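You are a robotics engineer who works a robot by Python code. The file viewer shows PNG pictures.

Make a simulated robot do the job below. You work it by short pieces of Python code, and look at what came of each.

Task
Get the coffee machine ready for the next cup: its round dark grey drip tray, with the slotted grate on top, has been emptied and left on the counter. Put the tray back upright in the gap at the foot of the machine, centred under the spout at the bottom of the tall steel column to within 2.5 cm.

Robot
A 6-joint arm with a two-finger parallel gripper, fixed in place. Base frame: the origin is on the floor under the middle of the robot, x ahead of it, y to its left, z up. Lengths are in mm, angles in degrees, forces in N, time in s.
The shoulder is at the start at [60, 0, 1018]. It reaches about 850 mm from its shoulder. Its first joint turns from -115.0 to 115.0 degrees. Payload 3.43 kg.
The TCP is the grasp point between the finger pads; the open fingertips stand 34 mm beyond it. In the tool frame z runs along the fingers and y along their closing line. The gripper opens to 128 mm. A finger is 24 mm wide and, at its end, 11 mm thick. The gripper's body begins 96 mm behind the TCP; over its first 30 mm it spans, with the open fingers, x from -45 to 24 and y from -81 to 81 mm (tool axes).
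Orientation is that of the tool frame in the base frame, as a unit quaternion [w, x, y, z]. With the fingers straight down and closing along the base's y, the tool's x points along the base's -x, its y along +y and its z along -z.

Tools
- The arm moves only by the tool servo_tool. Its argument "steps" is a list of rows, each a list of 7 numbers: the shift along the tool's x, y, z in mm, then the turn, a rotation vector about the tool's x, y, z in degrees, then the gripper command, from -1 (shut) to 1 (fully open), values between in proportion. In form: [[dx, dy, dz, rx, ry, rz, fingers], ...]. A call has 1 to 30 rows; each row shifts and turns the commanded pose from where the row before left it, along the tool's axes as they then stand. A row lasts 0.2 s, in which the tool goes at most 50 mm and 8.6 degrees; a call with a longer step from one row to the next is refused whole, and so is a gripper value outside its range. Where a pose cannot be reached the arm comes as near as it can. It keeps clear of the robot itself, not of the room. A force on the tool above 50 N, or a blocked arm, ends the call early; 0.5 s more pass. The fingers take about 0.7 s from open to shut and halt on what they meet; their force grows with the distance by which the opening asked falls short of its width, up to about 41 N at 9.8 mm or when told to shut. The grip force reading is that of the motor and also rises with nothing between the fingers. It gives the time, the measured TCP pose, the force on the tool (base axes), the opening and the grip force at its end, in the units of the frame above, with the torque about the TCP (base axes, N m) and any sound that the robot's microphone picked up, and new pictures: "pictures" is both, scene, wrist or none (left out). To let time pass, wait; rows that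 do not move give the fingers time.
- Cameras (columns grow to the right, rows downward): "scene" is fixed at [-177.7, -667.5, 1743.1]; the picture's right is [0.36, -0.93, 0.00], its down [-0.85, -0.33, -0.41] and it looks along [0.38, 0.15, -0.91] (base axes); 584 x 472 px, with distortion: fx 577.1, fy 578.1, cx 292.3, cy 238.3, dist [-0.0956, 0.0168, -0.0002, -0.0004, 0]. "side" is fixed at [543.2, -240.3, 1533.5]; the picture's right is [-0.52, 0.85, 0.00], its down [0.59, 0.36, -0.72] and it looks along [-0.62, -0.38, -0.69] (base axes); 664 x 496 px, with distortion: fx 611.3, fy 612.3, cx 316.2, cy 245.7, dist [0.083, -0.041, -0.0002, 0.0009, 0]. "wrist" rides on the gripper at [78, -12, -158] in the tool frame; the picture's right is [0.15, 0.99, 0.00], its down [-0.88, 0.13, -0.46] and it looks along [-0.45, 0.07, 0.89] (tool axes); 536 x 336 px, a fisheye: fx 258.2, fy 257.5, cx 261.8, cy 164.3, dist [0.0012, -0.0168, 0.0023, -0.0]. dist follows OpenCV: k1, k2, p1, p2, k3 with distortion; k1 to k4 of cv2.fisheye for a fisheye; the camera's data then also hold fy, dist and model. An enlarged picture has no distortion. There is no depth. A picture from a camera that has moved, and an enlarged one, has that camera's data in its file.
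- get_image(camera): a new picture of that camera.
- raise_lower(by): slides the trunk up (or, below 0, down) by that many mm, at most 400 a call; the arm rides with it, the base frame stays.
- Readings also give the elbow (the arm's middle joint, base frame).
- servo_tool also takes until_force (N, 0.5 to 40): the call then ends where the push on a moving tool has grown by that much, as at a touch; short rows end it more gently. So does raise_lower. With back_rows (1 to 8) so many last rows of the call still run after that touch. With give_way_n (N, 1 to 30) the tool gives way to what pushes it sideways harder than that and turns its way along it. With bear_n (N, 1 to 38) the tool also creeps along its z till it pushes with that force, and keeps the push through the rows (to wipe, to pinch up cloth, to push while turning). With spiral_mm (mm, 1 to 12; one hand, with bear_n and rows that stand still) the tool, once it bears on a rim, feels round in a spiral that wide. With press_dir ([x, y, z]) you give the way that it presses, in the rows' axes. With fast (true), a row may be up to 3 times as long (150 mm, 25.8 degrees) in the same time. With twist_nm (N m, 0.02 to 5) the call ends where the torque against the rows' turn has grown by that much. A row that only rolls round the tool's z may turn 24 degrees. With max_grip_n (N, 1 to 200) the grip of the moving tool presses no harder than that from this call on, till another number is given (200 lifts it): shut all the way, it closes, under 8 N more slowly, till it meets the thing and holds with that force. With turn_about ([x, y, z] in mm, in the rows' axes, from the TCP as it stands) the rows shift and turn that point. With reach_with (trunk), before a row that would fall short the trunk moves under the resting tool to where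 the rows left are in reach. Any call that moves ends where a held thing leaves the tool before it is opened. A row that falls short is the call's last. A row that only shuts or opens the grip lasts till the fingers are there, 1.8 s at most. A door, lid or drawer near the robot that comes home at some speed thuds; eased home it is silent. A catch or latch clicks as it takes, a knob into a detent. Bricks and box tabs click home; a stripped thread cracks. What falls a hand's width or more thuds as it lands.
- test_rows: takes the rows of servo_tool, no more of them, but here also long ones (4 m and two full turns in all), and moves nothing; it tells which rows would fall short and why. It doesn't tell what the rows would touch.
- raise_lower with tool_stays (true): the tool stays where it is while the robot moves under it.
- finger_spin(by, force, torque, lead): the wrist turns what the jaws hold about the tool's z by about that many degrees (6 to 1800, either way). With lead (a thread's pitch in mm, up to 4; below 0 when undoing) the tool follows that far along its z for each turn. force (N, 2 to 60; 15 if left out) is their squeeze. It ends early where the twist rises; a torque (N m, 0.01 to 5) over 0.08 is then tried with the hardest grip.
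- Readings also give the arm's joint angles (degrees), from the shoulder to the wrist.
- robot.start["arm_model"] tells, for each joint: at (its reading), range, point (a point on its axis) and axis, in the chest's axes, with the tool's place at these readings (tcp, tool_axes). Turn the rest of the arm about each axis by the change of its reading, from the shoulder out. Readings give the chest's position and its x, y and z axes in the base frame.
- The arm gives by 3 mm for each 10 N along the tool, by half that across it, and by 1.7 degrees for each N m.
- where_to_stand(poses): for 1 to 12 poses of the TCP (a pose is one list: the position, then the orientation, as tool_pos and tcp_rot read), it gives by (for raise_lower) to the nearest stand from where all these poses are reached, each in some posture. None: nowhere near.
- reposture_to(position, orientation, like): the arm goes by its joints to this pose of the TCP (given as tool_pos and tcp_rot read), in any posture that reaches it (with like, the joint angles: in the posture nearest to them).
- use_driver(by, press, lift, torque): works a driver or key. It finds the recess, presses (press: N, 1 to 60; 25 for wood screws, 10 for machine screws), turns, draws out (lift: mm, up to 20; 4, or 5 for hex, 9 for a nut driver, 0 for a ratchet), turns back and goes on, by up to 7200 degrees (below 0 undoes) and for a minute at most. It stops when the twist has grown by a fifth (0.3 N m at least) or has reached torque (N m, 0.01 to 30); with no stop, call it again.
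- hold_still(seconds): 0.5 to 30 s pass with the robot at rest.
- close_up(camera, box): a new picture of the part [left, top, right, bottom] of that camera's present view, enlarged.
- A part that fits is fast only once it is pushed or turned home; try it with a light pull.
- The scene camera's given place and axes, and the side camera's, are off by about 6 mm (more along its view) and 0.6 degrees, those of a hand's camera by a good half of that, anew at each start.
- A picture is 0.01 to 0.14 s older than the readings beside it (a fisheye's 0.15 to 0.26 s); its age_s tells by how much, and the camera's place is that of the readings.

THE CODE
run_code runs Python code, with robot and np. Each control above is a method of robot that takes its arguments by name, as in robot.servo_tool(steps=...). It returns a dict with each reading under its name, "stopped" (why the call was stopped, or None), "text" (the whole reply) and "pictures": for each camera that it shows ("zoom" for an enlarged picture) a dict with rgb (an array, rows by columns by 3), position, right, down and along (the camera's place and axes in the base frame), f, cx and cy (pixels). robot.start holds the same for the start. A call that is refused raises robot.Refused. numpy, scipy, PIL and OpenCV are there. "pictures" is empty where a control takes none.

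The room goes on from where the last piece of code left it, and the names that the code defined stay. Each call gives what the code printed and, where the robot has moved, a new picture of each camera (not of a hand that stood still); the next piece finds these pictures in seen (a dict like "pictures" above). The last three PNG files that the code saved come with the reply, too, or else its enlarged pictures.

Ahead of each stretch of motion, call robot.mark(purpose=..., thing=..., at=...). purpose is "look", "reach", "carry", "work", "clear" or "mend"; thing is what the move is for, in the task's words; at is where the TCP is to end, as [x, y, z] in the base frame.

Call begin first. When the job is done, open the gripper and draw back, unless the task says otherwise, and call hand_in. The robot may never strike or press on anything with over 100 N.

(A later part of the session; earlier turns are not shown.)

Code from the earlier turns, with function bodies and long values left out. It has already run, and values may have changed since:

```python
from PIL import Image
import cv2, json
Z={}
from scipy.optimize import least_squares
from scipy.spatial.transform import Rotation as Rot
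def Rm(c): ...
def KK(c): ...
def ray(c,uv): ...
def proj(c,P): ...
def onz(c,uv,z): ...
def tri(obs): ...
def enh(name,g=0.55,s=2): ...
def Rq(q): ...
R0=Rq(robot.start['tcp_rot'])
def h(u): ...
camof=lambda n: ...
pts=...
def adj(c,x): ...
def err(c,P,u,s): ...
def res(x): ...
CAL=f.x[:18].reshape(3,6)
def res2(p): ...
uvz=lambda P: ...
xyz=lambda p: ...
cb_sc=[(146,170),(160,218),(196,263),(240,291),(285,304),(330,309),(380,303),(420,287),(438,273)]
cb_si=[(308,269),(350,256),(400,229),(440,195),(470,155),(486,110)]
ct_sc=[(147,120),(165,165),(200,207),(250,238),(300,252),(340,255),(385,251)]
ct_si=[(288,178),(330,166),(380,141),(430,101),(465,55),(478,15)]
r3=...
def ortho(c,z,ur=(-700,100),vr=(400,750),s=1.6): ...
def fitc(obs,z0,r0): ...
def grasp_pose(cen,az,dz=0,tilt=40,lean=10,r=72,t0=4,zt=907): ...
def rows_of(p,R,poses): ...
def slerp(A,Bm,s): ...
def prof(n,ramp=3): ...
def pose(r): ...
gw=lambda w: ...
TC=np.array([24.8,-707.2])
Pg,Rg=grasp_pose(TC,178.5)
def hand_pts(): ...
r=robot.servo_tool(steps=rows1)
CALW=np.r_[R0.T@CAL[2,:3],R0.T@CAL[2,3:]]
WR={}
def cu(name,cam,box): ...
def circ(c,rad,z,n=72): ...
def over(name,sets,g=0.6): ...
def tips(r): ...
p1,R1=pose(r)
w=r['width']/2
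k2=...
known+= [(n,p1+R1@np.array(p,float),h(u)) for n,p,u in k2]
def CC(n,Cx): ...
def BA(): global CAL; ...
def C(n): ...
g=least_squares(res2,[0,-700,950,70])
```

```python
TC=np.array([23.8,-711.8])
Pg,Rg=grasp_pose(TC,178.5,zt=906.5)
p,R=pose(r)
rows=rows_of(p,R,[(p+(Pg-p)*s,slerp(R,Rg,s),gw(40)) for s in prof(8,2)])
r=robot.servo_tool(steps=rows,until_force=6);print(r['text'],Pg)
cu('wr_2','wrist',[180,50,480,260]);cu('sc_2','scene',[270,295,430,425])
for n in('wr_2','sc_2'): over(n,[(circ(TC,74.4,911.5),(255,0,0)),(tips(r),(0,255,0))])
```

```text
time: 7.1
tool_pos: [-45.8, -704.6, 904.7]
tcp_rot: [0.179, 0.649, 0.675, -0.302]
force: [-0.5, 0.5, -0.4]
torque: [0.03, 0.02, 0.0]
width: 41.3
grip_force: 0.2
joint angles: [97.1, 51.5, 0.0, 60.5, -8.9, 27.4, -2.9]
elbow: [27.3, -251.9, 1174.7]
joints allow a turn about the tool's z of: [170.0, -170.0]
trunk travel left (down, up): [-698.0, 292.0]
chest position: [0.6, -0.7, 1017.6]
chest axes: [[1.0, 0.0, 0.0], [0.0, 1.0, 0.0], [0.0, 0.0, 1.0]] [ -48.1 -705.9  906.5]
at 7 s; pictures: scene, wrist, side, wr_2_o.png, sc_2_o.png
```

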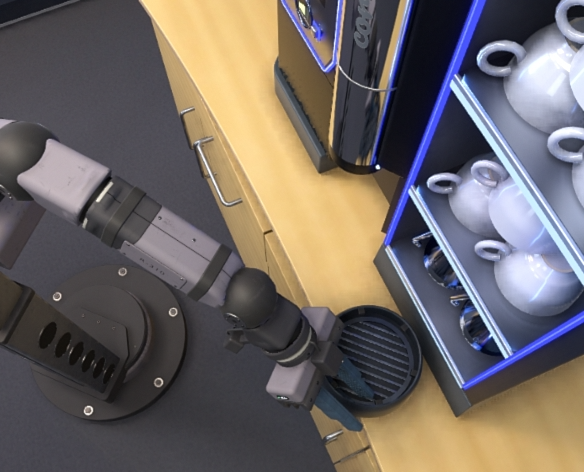

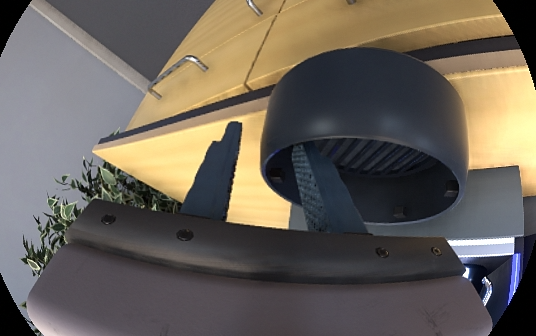

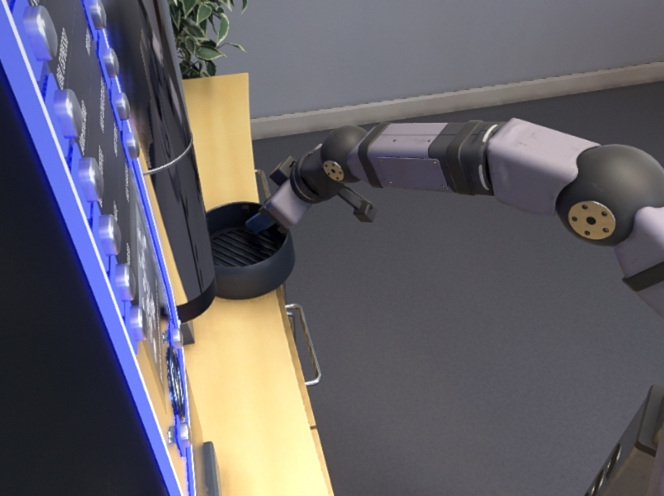

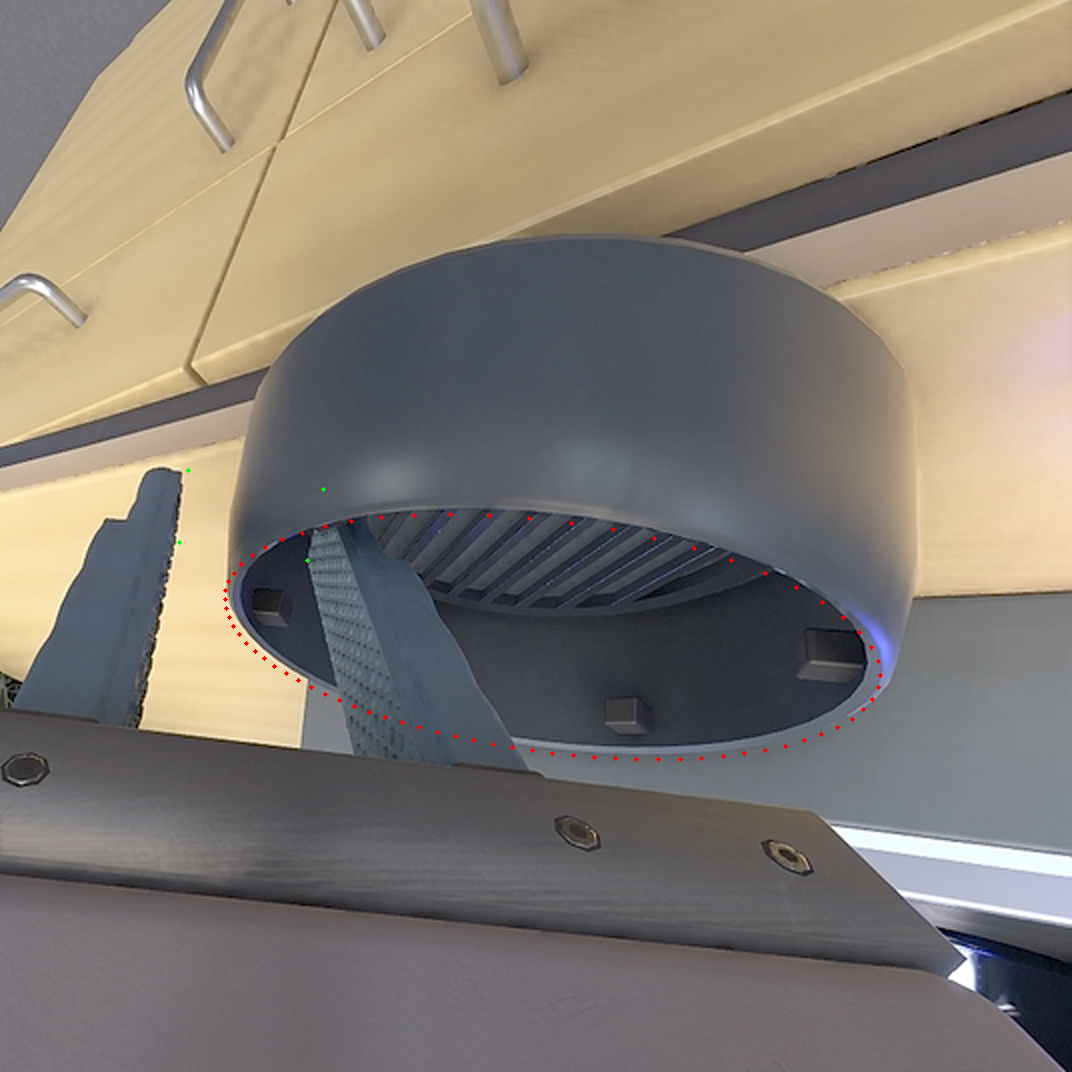

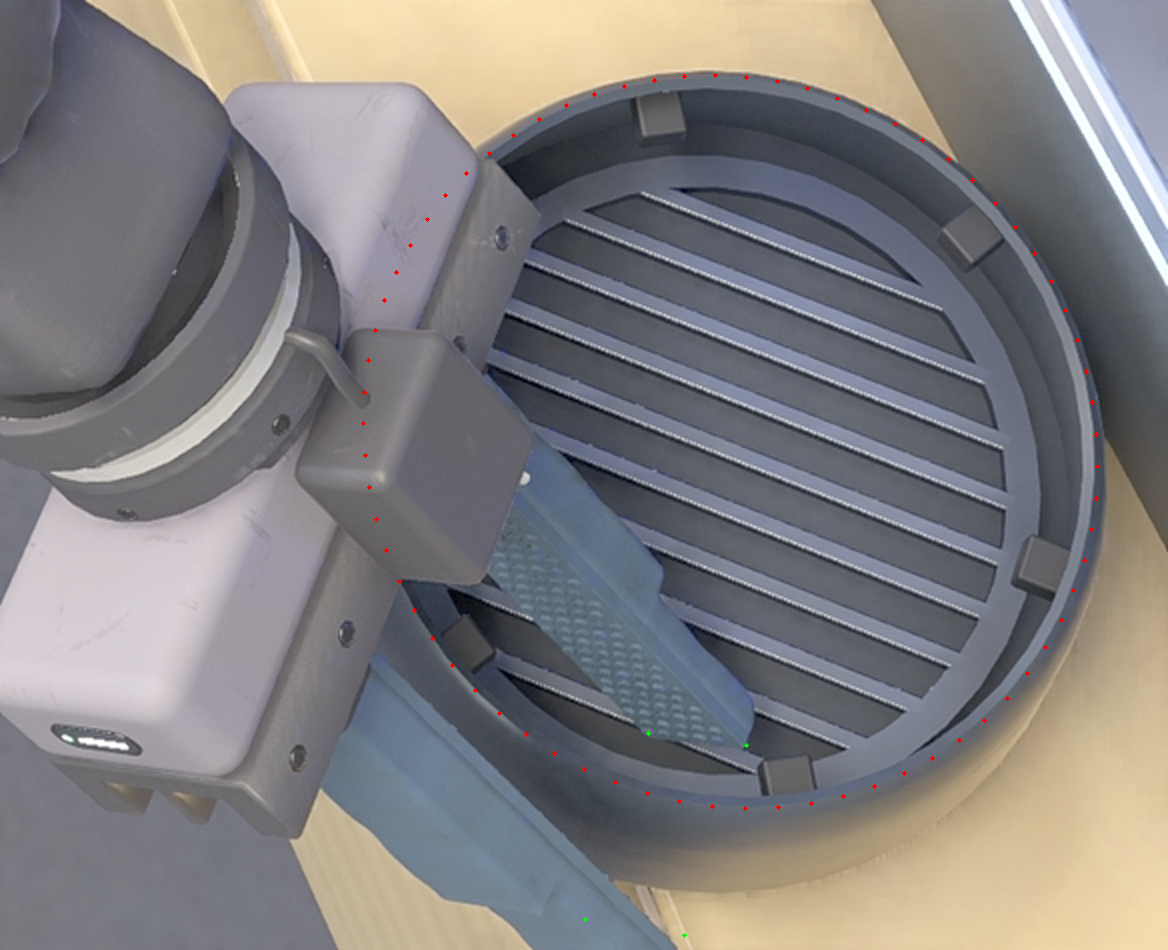

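```python
r=robot.servo_tool(steps=[[0,0,0,0,0,0,-1]],max_grip_n=41);print(r['text'])
cu('wr_3','wrist',[180,50,480,260]);cu('sc_3','scene',[270,295,430,425])
for n in('wr_3','sc_3'): over(n,[(circ(TC,74.4,911.5),(255,0,0)),(tips(r),(0,255,0))])
```

```text
time: 7.6
tool_pos: [-46.5, -705.0, 906.2]
tcp_rot: [0.18, 0.65, 0.674, -0.301]
force: [1.0, 0.5, -0.2]
mean force: [-0.19, -0.24, 0.19]
torque: [-0.04, 0.22, -0.04]
width: 8.9
grip_force: 40.6
joint angles: [97.2, 51.6, 0.0, 60.2, -8.5, 27.7, -3.3]
elbow: [27.3, -251.9, 1174.7]
joints allow a turn about the tool's z of: [170.0, -170.0]
trunk travel left (down, up): [-698.0, 292.0]
chest position: [0.7, -0.7, 1017.6]
chest axes: [[1.0, 0.0, -0.0001], [0.0, 1.0, -0.0001], [0.0001, 0.0001, 1.0]]
at 8 s; pictures: scene, wrist, side, wr_3_o.png, sc_3_o.png
```

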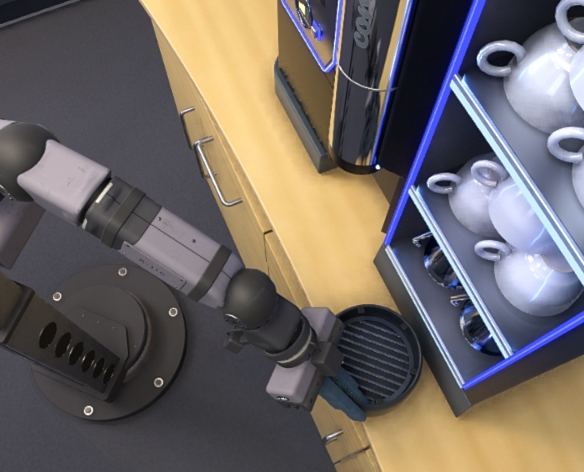

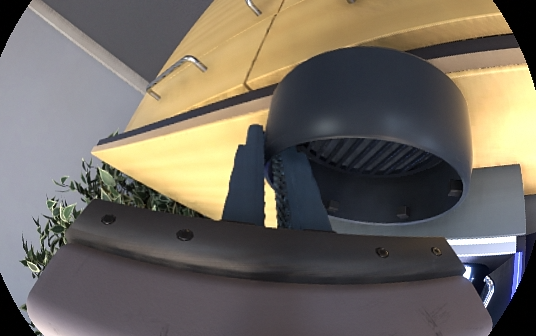

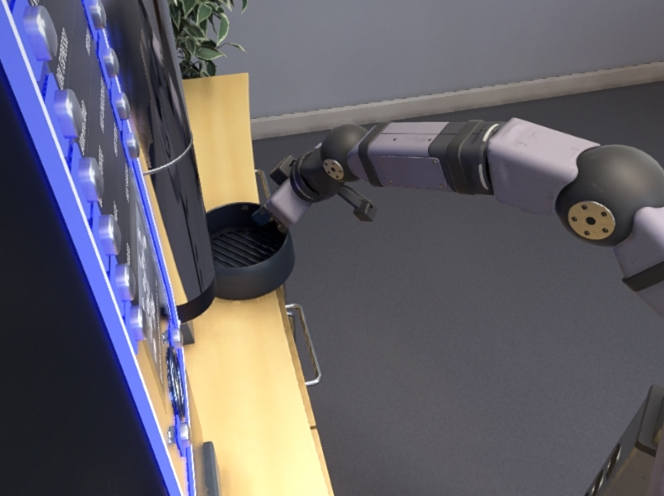

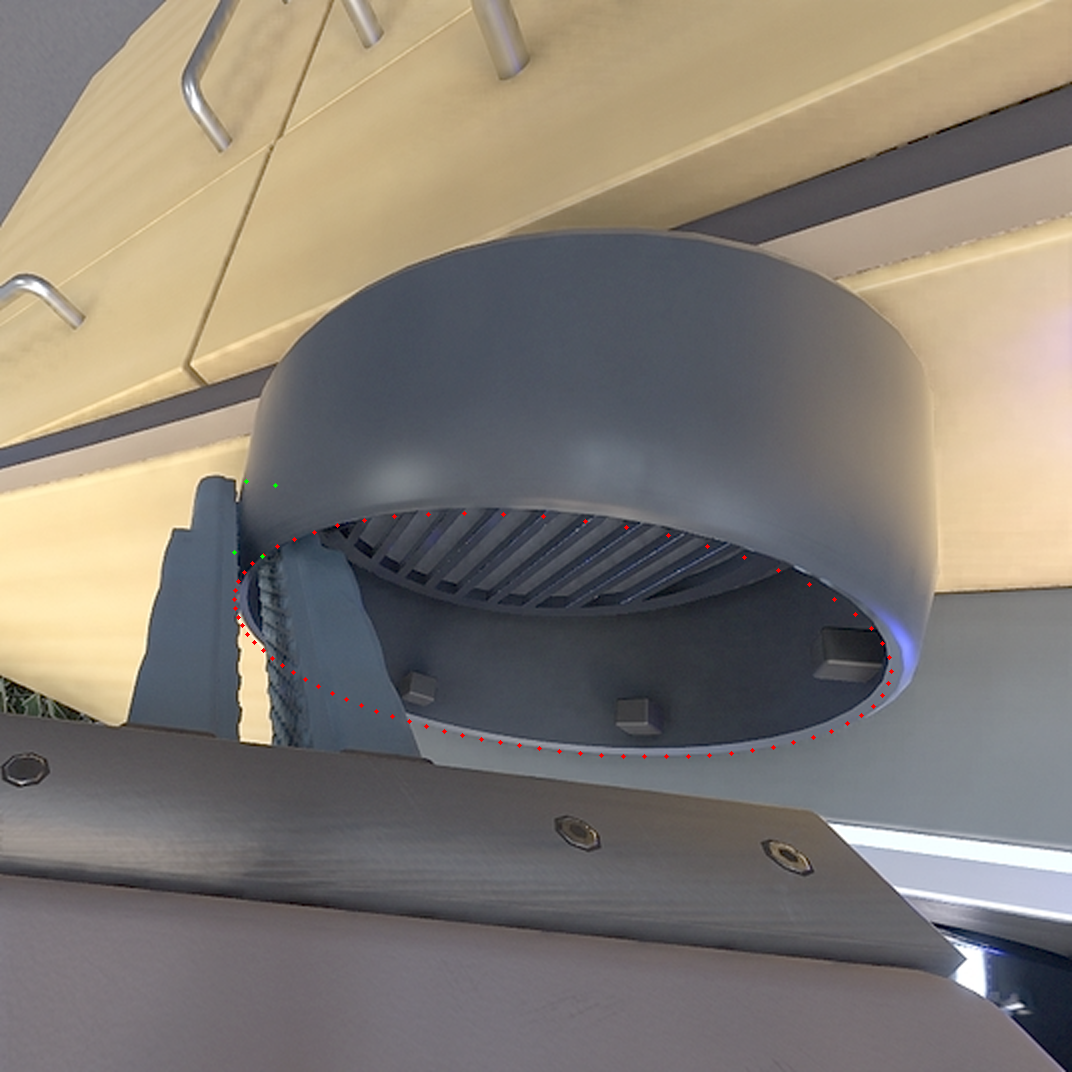

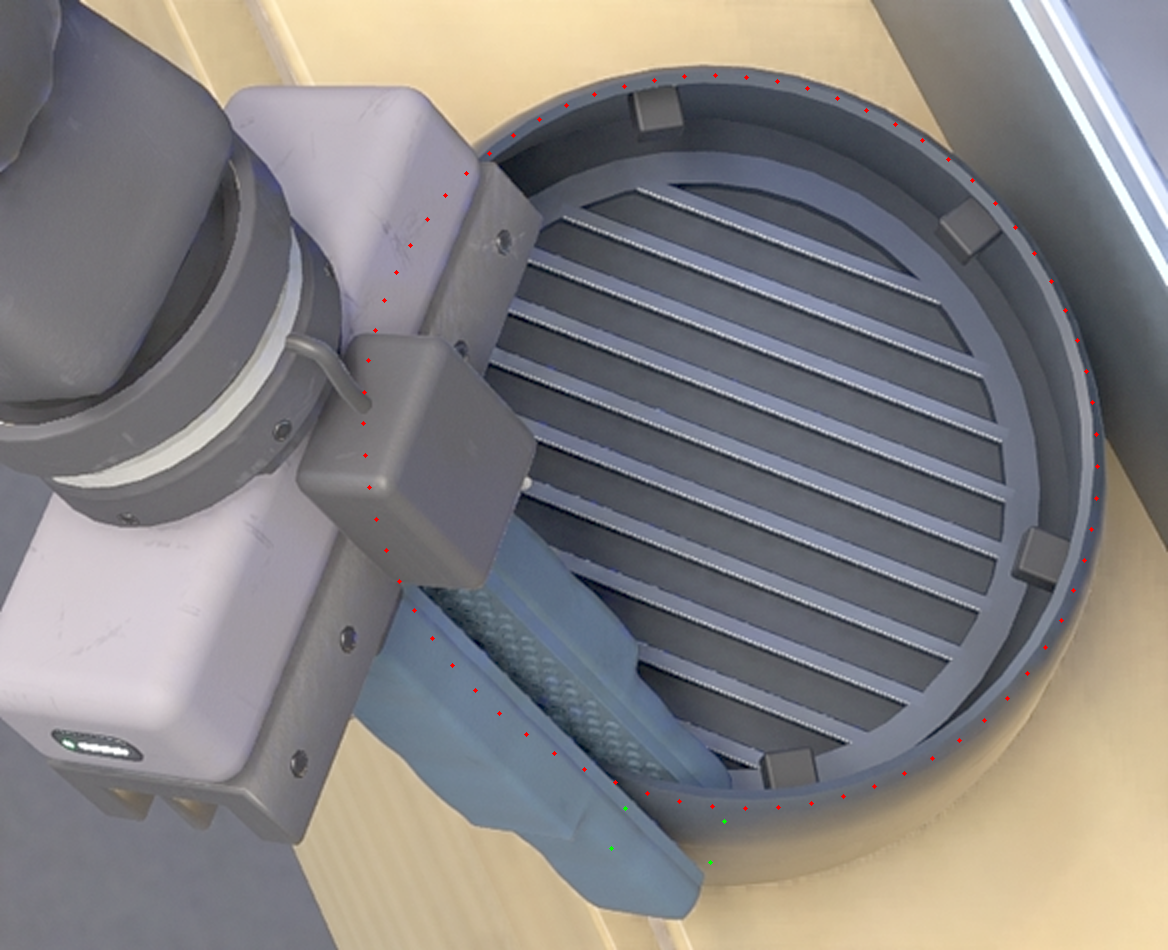

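```python
pG,RG=pose(r);cG=np.array([25.3,-711.3,853.])
def tray_to_tool(c,yaw,Rx=np.eye(3)):
    Q=Rot.from_euler('z',yaw,degrees=True).as_matrix()@Rx
    return c+Q@(pG-cG),Q@RG
c0=uvz(cG);print(c0)
goal=np.array([-245.5,595,853.])
robot.mark(purpose='carry',thing='drip tray',at=tray_to_tool(xyz(goal),18)[0].tolist())
c1=c0+[6,-7,24]
rows=rows_of(pG,RG,[(*tray_to_tool(xyz(c0+(c1-c0)*[s*s,s,s]),0),-1) for s in prof(4,2)])
r=robot.servo_tool(steps=rows);print(r['text'])
def tray_model(r):
    p,R=pose(r);Q=R@RG.T
    return lambda P:p+(P-pG)@Q.T
cu('wr_4','wrist',[180,50,480,260]);cu('si_4','side',[180,170,330,315])
m=tray_model(r)
for n in('wr_4','si_4'): over(n,[(m(circ(cG,74.4,911.5)),(255,0,0)),(m(circ(cG,82.5,853)),(0,255,0))])
```

```text
[-485.1  520.9  853. ]
time: 8.9
tool_pos: [-48.5, -696.1, 929.8]
tcp_rot: [0.177, 0.65, 0.675, -0.301]
force: [0.1, 0.5, -2.9]
torque: [0.03, 0.25, -0.03]
width: 8.9
grip_force: 41.0
joint angles: [97.4, 47.9, 0.0, 62.1, -8.0, 29.5, -4.2]
elbow: [26.0, -240.7, 1189.9]
joints allow a turn about the tool's z of: [170.0, -170.0]
trunk travel left (down, up): [-698.0, 292.0]
chest position: [0.6, -1.1, 1017.5]
chest axes: [[1.0, 0.0, 0.0], [0.0, 1.0, 0.0005], [0.0, -0.0005, 1.0]]
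at 9 s; pictures: scene, wrist, side, wr_4_o.png, si_4_o.png
```

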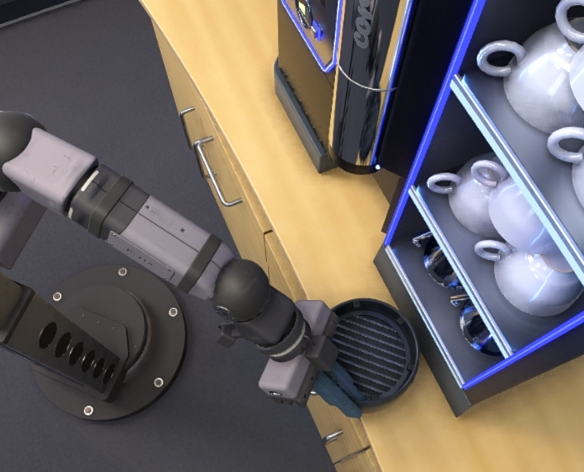

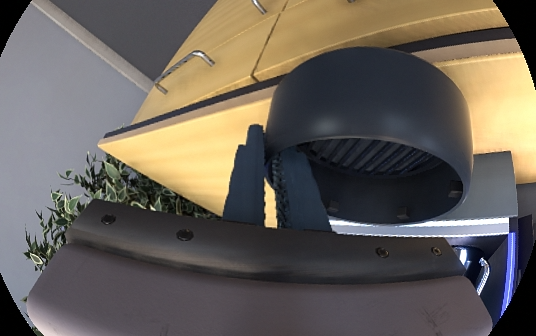

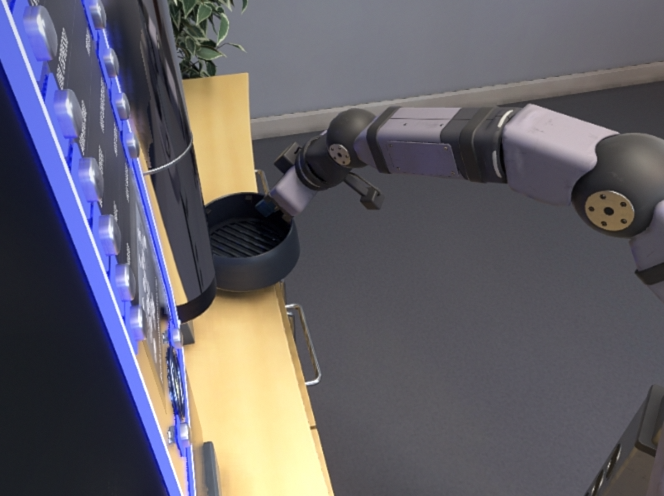

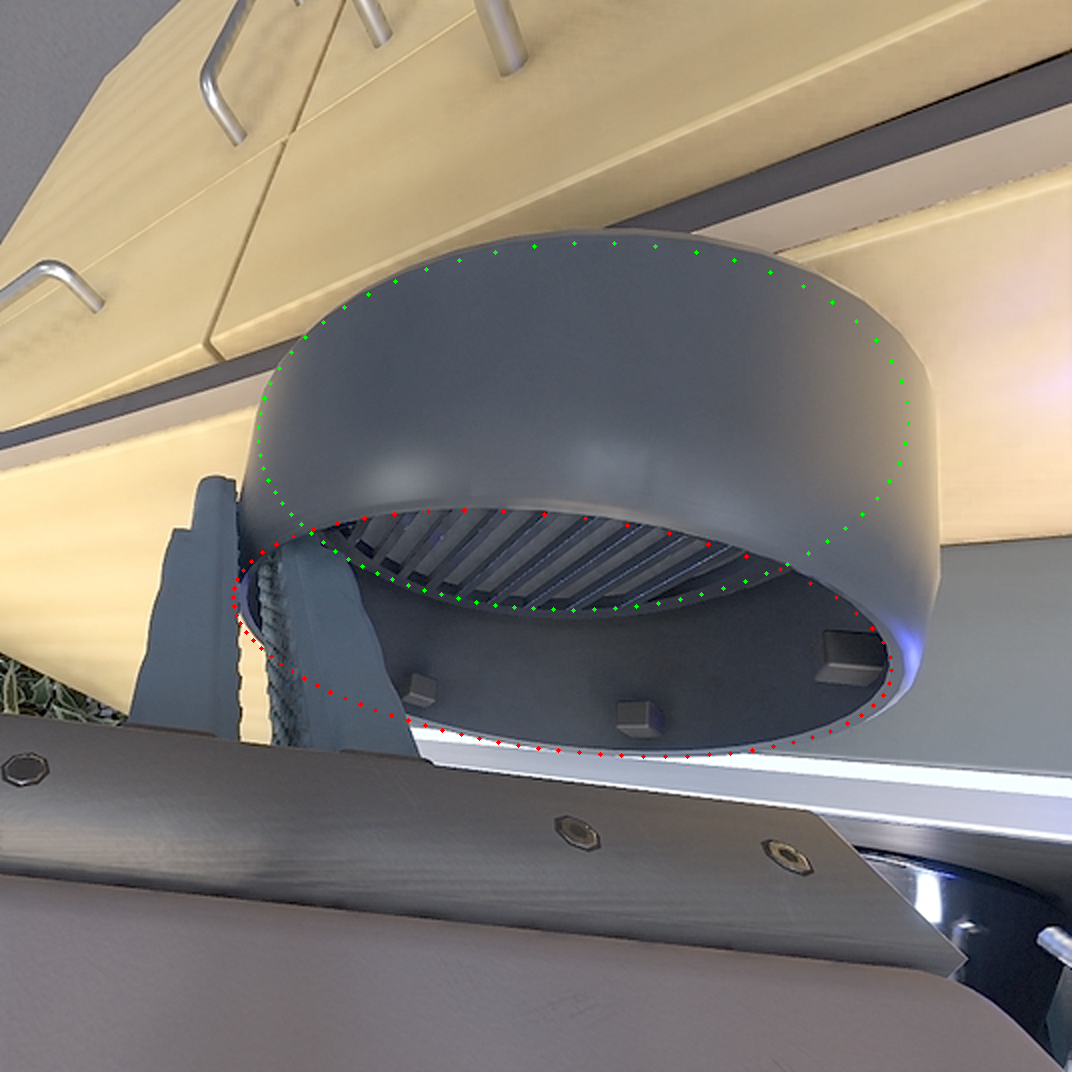

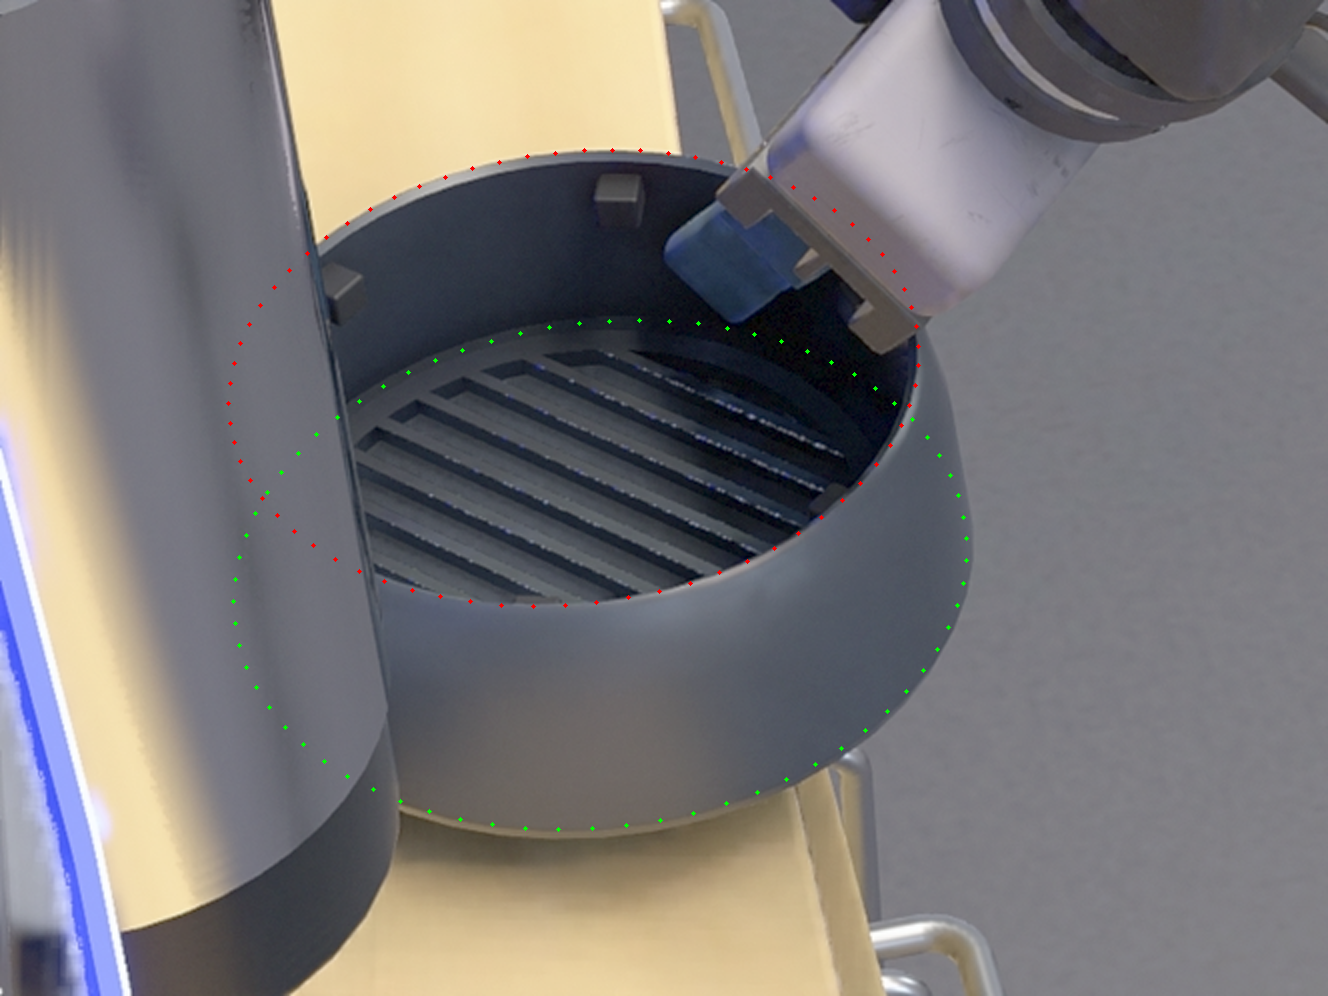

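```python
def bez(Ps,n,ramp=3):
    Ps=np.array(Ps,float);from math import comb
    k=len(Ps)-1;t=np.linspace(0,1,400)
    c=sum(comb(k,i)*((1-t)**(k-i)*t**i)[:,None]*Ps[i] for i in range(k+1))
    L=np.r_[0,np.cumsum(np.linalg.norm(np.diff(c,axis=0),axis=1))];L/=L[-1]
    s=prof(n,ramp);return np.array([np.interp(s,L,c[:,j]) for j in range(Ps.shape[1])]).T,s
c2=np.array([-246,522,871.])
cs,ss=bez([c1,[-380,503,882],[-252,495,878],c2],14)
print(cs)
pc,Rc=tray_to_tool(xyz(c1),0)
rows=rows_of(pc,Rc,[(*tray_to_tool(xyz(c),20*s),-1) for c,s in zip(cs,ss)])
t=robot.test_rows(steps=rows)['text'];print(t)
if t.startswith('every'):
    r=robot.servo_tool(steps=rows);print(r['text'])
    m=tray_model(r);print(uvz(m(cG)))
    cu('wr_5','wrist',[130,40,520,300]);cu('sc_5','scene',[240,110,430,300])
    for n in('wr_5','sc_5'): over(n,[(m(circ(cG,74.4,911.5)),(255,0,0)),(circ(xyz(goal),84,852),(0,255,0))])
```

```text
[[-473.1  513.2  877.3]
 [-461.2  512.   877.8]
 [-443.4  510.2  878.4]
 [-422.5  508.4  878.9]
 [-401.7  506.7  879.2]
 [-380.8  505.4  879.2]
 [-359.8  504.4  879.1]
 [-338.9  503.8  878.8]
 [-318.   503.8  878.2]
 [-297.1  504.6  877.3]
 [-276.3  506.9  876. ]
 [-259.   511.1  874.3]
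 [-248.8  517.   872.4]
 [-246.   522.   871. ]]
every row is in reach
time: 12.0
tool_pos: [124.1, -561.1, 925.7]
tcp_rot: [0.229, 0.523, 0.778, -0.261]
force: [0.3, 0.3, -3.1]
torque: [-0.05, 0.21, -0.02]
width: 8.8
grip_force: 41.4
joint angles: [83.8, 22.2, 0.0, 106.8, 4.0, 10.3, -19.5]
elbow: [73.6, -140.4, 1278.6]
joints allow a turn about the tool's z of: [190.0, -160.0]
trunk travel left (down, up): [-698.0, 292.0]
chest position: [0.7, -0.9, 1017.5]
chest axes: [[1.0, 0.0, -0.0002], [0.0, 1.0, 0.0003], [0.0002, -0.0003, 1.0]]
[-246.1  520.2  872.8]
at 12 s; pictures: scene, wrist, side, wr_5_o.png, sc_5_o.png
```

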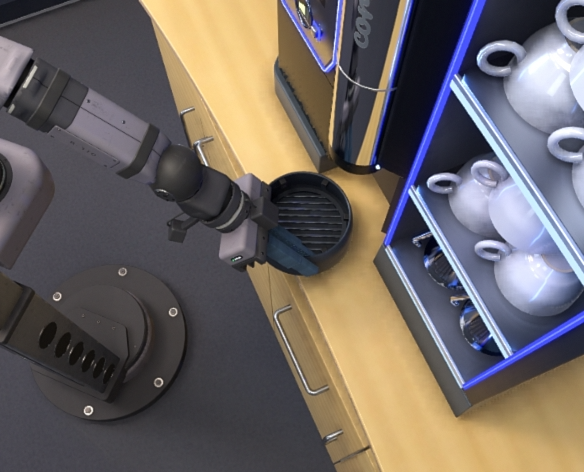

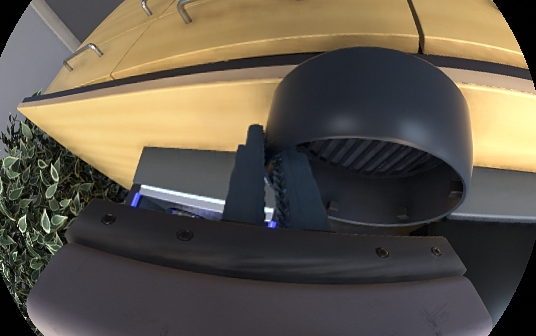

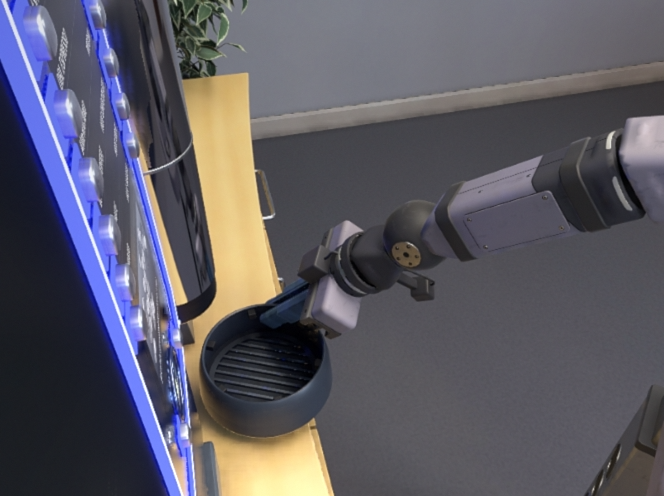

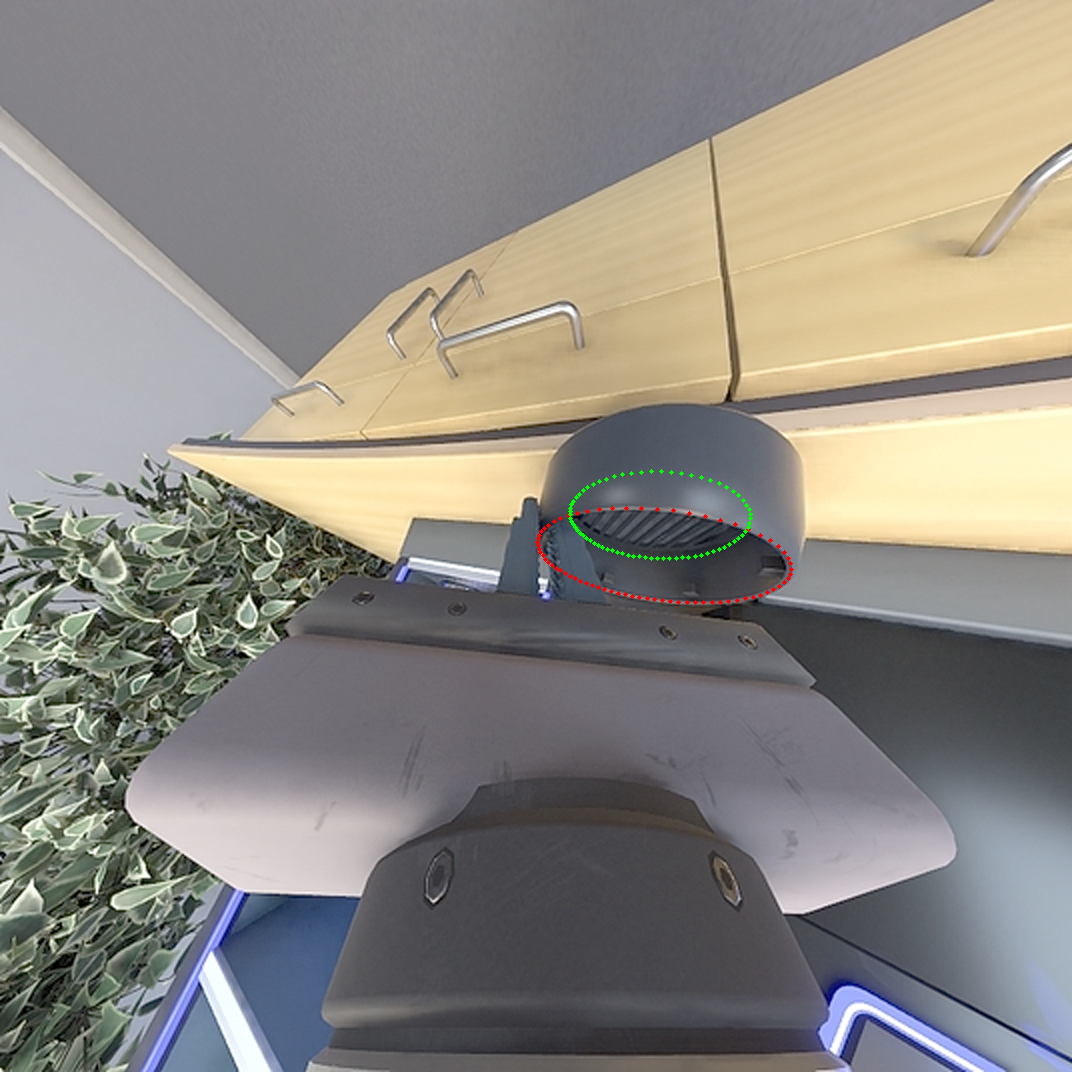

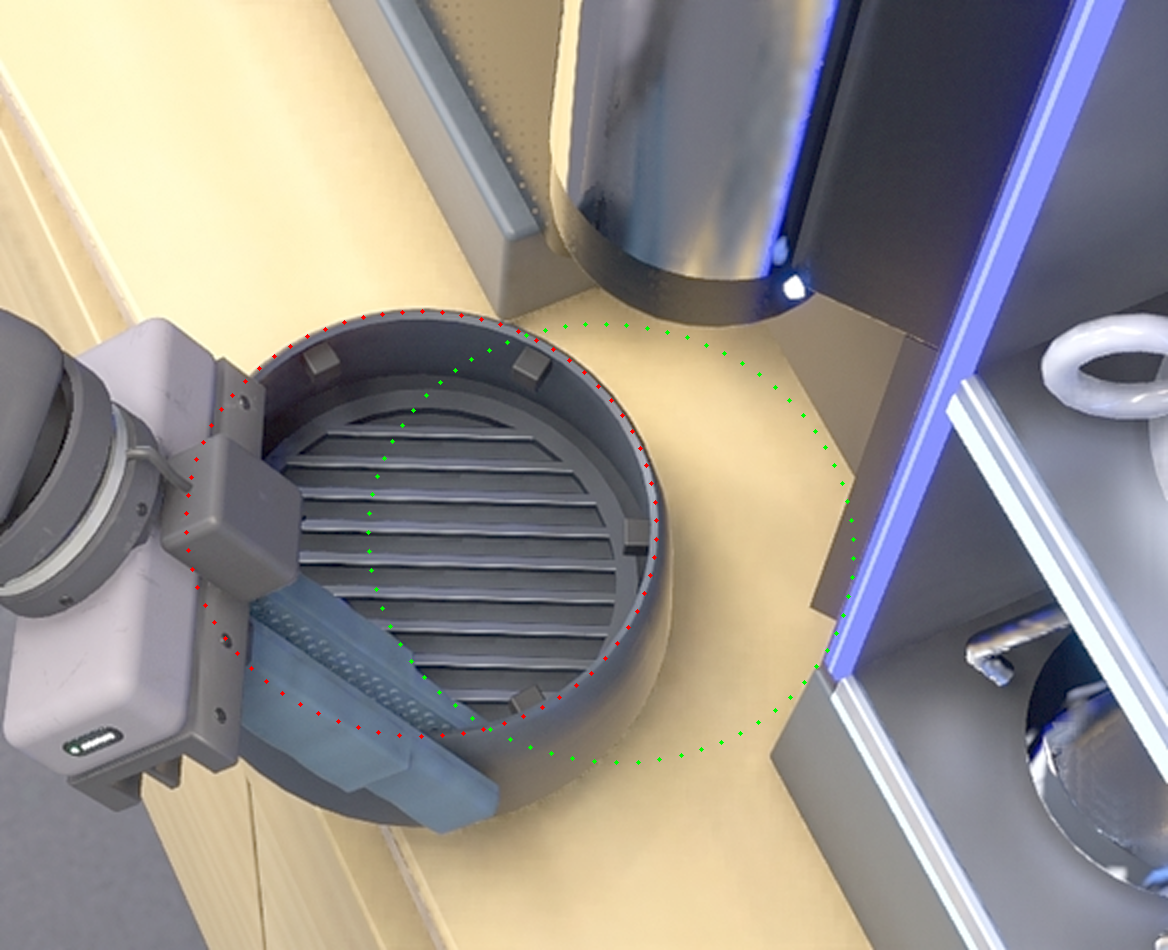

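```python
c=C('sc_5')
for z in (1040,1060,1075,1090,1110): print(z,uvz(onz(c,h([(905,335),(937,348),(812,291)]),z)).tolist())
for z in (852,870,890,900,910,920): print(z,uvz(onz(c,h([(811,607),(836,618)]),z)).round(1).tolist())
print('plinth',uvz(onz(c,h([(500,319),(597,287)]),852)),'shelf',uvz(onz(c,h([(771,757)]),852)),'back',uvz(onz(c,h([(770,325),(851,473)]),852)))
cu('si_5','side',[140,240,380,460]);cu('wr_5b','wrist',[255,170,455,250]);cu('sc_5b','scene',[350,140,430,260])
over('si_5',[(m(circ(cG,74.4,911.5)),(255,0,0)),(circ(xyz(goal),84,852),(0,255,0))],0.8);enh('wr_5b',0.5);enh('sc_5b',0.55)
```

```text
1040 [[-297.5799937948029, 644.5964046436819, 1040.0], [-304.9564988195268, 650.8367592458919, 1040.0], [-274.1700310054897, 627.268141350471, 1040.0]]
1060 [[-306.14203597216857, 635.9194465891285, 1060.0], [-313.3097884215545, 641.9832012853035, 1060.0], [-283.3945671423191, 619.0815672347161, 1060.0]]
1075 [[-312.5635676051928, 629.4117280482134, 1075.0], [-319.5747556230754, 635.3430328148621, 1075.0], [-290.31296924494114, 612.9416366478998, 1075.0]]
1090 [[-318.985099238217, 622.9040095072983, 1090.0], [-325.8397228245962, 628.7028643444207, 1090.0], [-297.23137134756325, 606.8017060610837, 1090.0]]
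1110 [[-327.5471414155827, 614.2270514527447, 1110.0], [-334.19301242662397, 619.8493063838322, 1110.0], [-306.45590748439264, 598.6151319453286, 1110.0]]
852 [[-297.9, 645.7, 852.0], [-305.0, 651.6, 852.0]]
870 [[-304.0, 639.5, 870.0], [-311.0, 645.3, 870.0]]
890 [[-310.7, 632.6, 890.0], [-317.6, 638.3, 890.0]]
900 [[-314.1, 629.2, 900.0], [-320.9, 634.7, 900.0]]
910 [[-317.5, 625.7, 910.0], [-324.2, 631.2, 910.0]]
920 [[-320.9, 622.3, 920.0], [-327.5, 627.7, 920.0]]
plinth [[-152.1  596.7  852. ]
 [-154.4  634.2  852. ]] shelf [[-341.2  607.7  852. ]] back [[-193.8  683.9  852. ]
 [-258.   682.5  852. ]]
at 12 s; pictures: si_5_o.png, wr_5b_e.png, sc_5b_e.png
```

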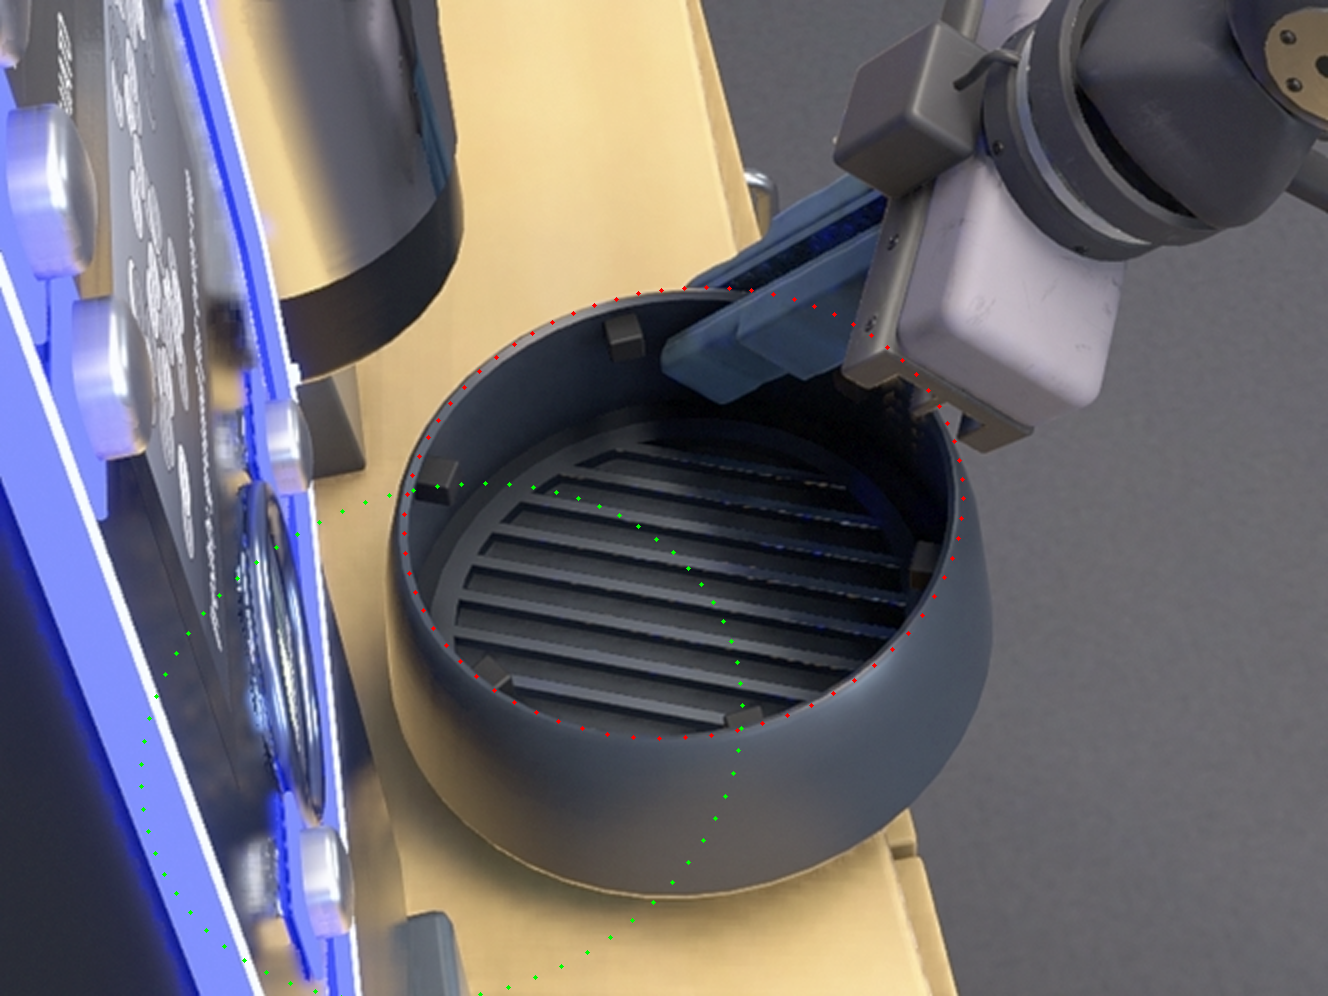

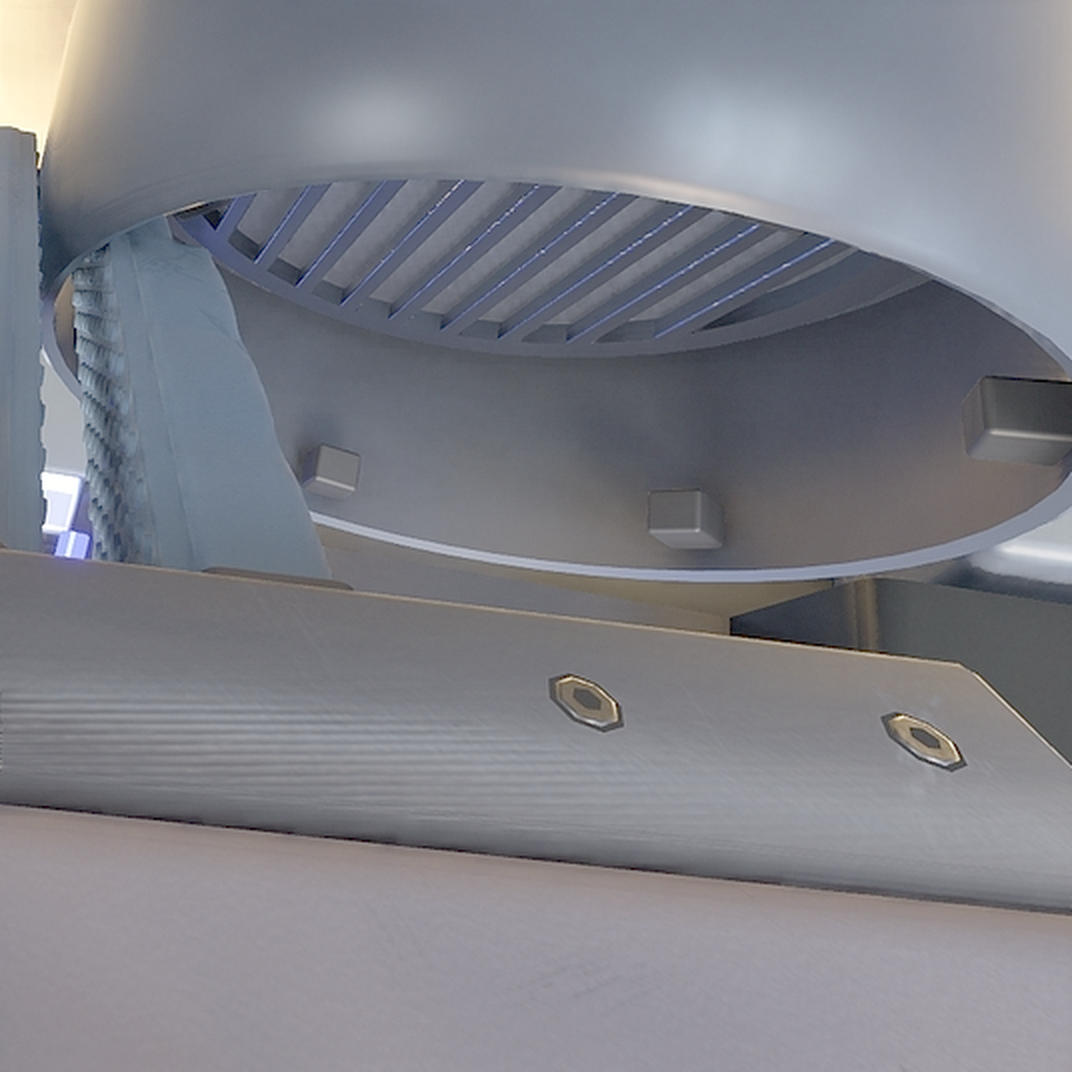

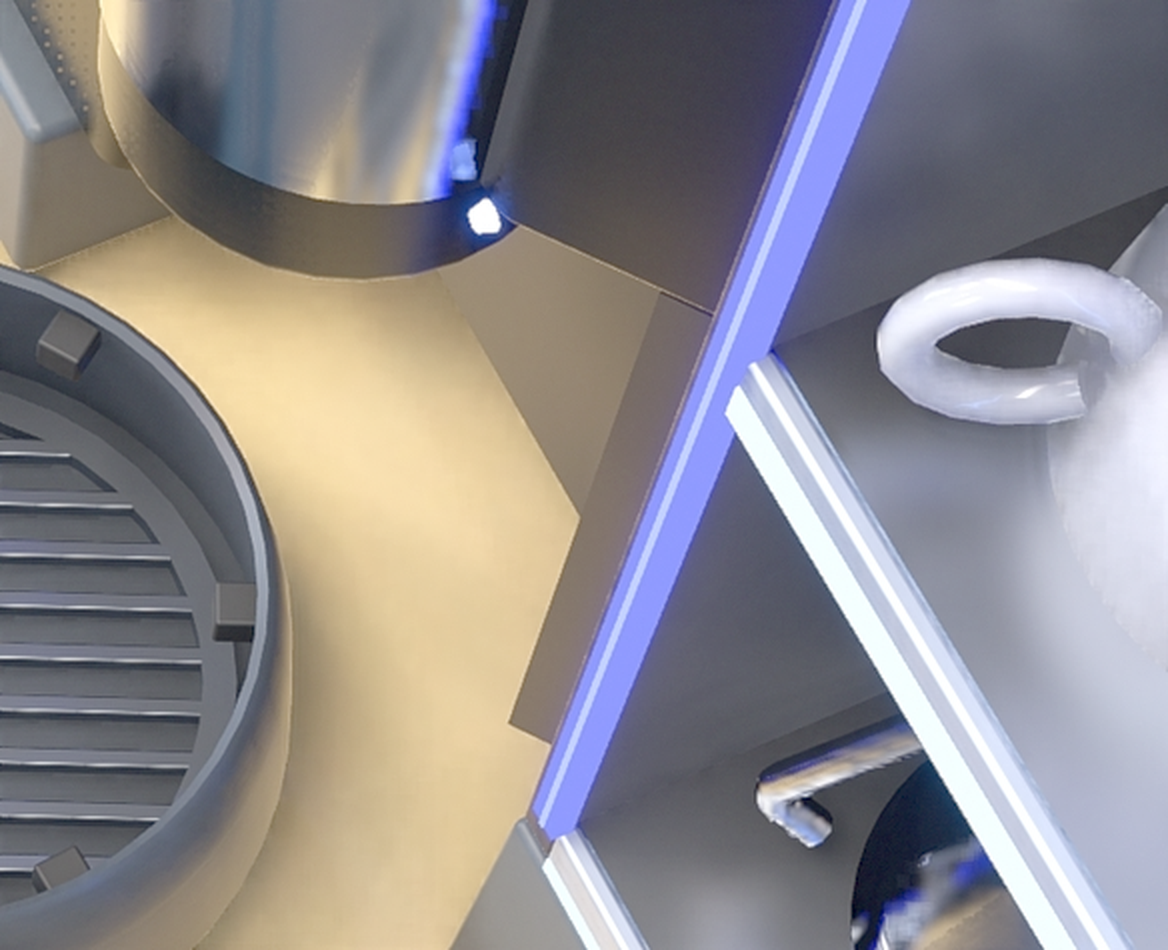

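```python
c=C('wr_5b');print(uvz(c['position']))
for z in (905,909,913,917): print(z,uvz(onz(c,h([(730,617),(790,596),(845,581),(880,577),(1070,600)]),z)).round(1).tolist())
print('back wall foot',uvz(onz(c,h([(330,541),(520,577),(725,617)]),852)))
print('check gap pt',uvz(onz(C('wr_5'),h([(738,372)]),805.1)),'h1',uvz(onz(C('wr_5'),h([(581,347)]),726.1)),'h2',uvz(onz(C('wr_5'),h([(977,252)]),723.3)))
print('plinth foot',uvz(onz(C('wr_5'),h([(806,539),(1070,555),(413,518),(510,522)]),852)))
# side view: left post edge
for z in (909,913,917): print(z,uvz(onz(C('sc_5b'),h([(94,148),(108,163),(125,168)]),z)))
```

```text
[-242.3  343.3 1001.8]
905 [[-175.2, 711.0, 905.0], [-167.4, 678.9, 905.0], [-160.6, 657.9, 905.0], [-155.6, 650.3, 905.0], [-122.5, 645.6, 905.0]]
909 [[-177.9, 695.8, 909.0], [-170.5, 665.0, 909.0], [-164.0, 644.9, 909.0], [-159.2, 637.6, 909.0], [-127.4, 633.1, 909.0]]
913 [[-180.7, 680.6, 913.0], [-173.6, 651.2, 913.0], [-167.3, 631.9, 913.0], [-162.8, 624.9, 913.0], [-132.4, 620.6, 913.0]]
917 [[-183.5, 665.4, 917.0], [-176.7, 637.3, 917.0], [-170.7, 618.9, 917.0], [-166.3, 612.2, 917.0], [-137.3, 608.1, 917.0]]
back wall foot [[-315.6  901.   852. ]
 [-225.9  906.6  852. ]
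 [-140.1  913.9  852. ]]
check gap pt [[-197.9  470.   805.1]] h1 [[-318.8  470.4  726.1]] h2 [[-78.1 470.7 723.3]]
plinth foot [[-116.4  602.8  852. ]
 [  13.3  601.8  852. ]
 [-623.1  616.5  852. ]
 [-421.2  607.7  852. ]]
909 [[-161.   607.5  909. ]
 [-165.6  608.6  909. ]
 [-168.2  611.4  909. ]]
913 [[-163.1  606.2  913. ]
 [-167.6  607.3  913. ]
 [-170.2  610.1  913. ]]
917 [[-165.2  604.9  917. ]
 [-169.7  606.   917. ]
 [-172.3  608.8  917. ]]
at 12 s; pictures: none, as the robot has not moved
```

```python
p,R=pose(r);cn=uvz(tray_model(r)(cG))
c3=np.array([-245,568,854.5])
cs,ss=bez([cn,[-245.5,545,858],c3],7,2)
poses=[tray_to_tool(xyz(c),20) for c in cs]
rows=rows_of(p,R,[(q,slerp(R,Q,s),-1) for (q,Q),s in zip(poses,ss)])
r=robot.servo_tool(steps=rows,until_force=4);print(r['text'])
m=tray_model(r);print(uvz(m(cG)),'rim z',m(circ(cG,74.4,911.5))[:,2].min(),m(circ(cG,74.4,911.5))[:,2].max())
cu('si_6','side',[140,240,380,460]);cu('sc_6','scene',[270,130,420,290]);cu('wr_6','wrist',[235,60,490,260])
for n in('wr_6','sc_6','si_6'): over(n,[(m(circ(cG,74.4,911.5)),(255,0,0))])
```

```text
time: 15.1
tool_pos: [159.9, -593.1, 904.5]
tcp_rot: [0.227, 0.521, 0.778, -0.267]
force: [-1.2, 0.1, -1.3]
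torque: [-0.09, 0.3, 0.01]
width: 8.8
grip_force: 41.1
joint angles: [79.4, 30.1, 0.0, 98.6, -14.2, 10.7, 1.1]
elbow: [92.3, -174.7, 1255.6]
joints allow a turn about the tool's z of: [170.0, -180.0]
trunk travel left (down, up): [-698.0, 292.0]
chest position: [0.6, -0.8, 1017.6]
chest axes: [[1.0, 0.0, -0.0001], [0.0, 1.0, 0.0001], [0.0001, -0.0001, 1.0]]
[-244.1  568.1  850.8] rim z 908.698915061006 909.8288969274162
at 15 s; pictures: scene, wrist, side, wr_6_o.png, sc_6_o.png, si_6_o.png
```

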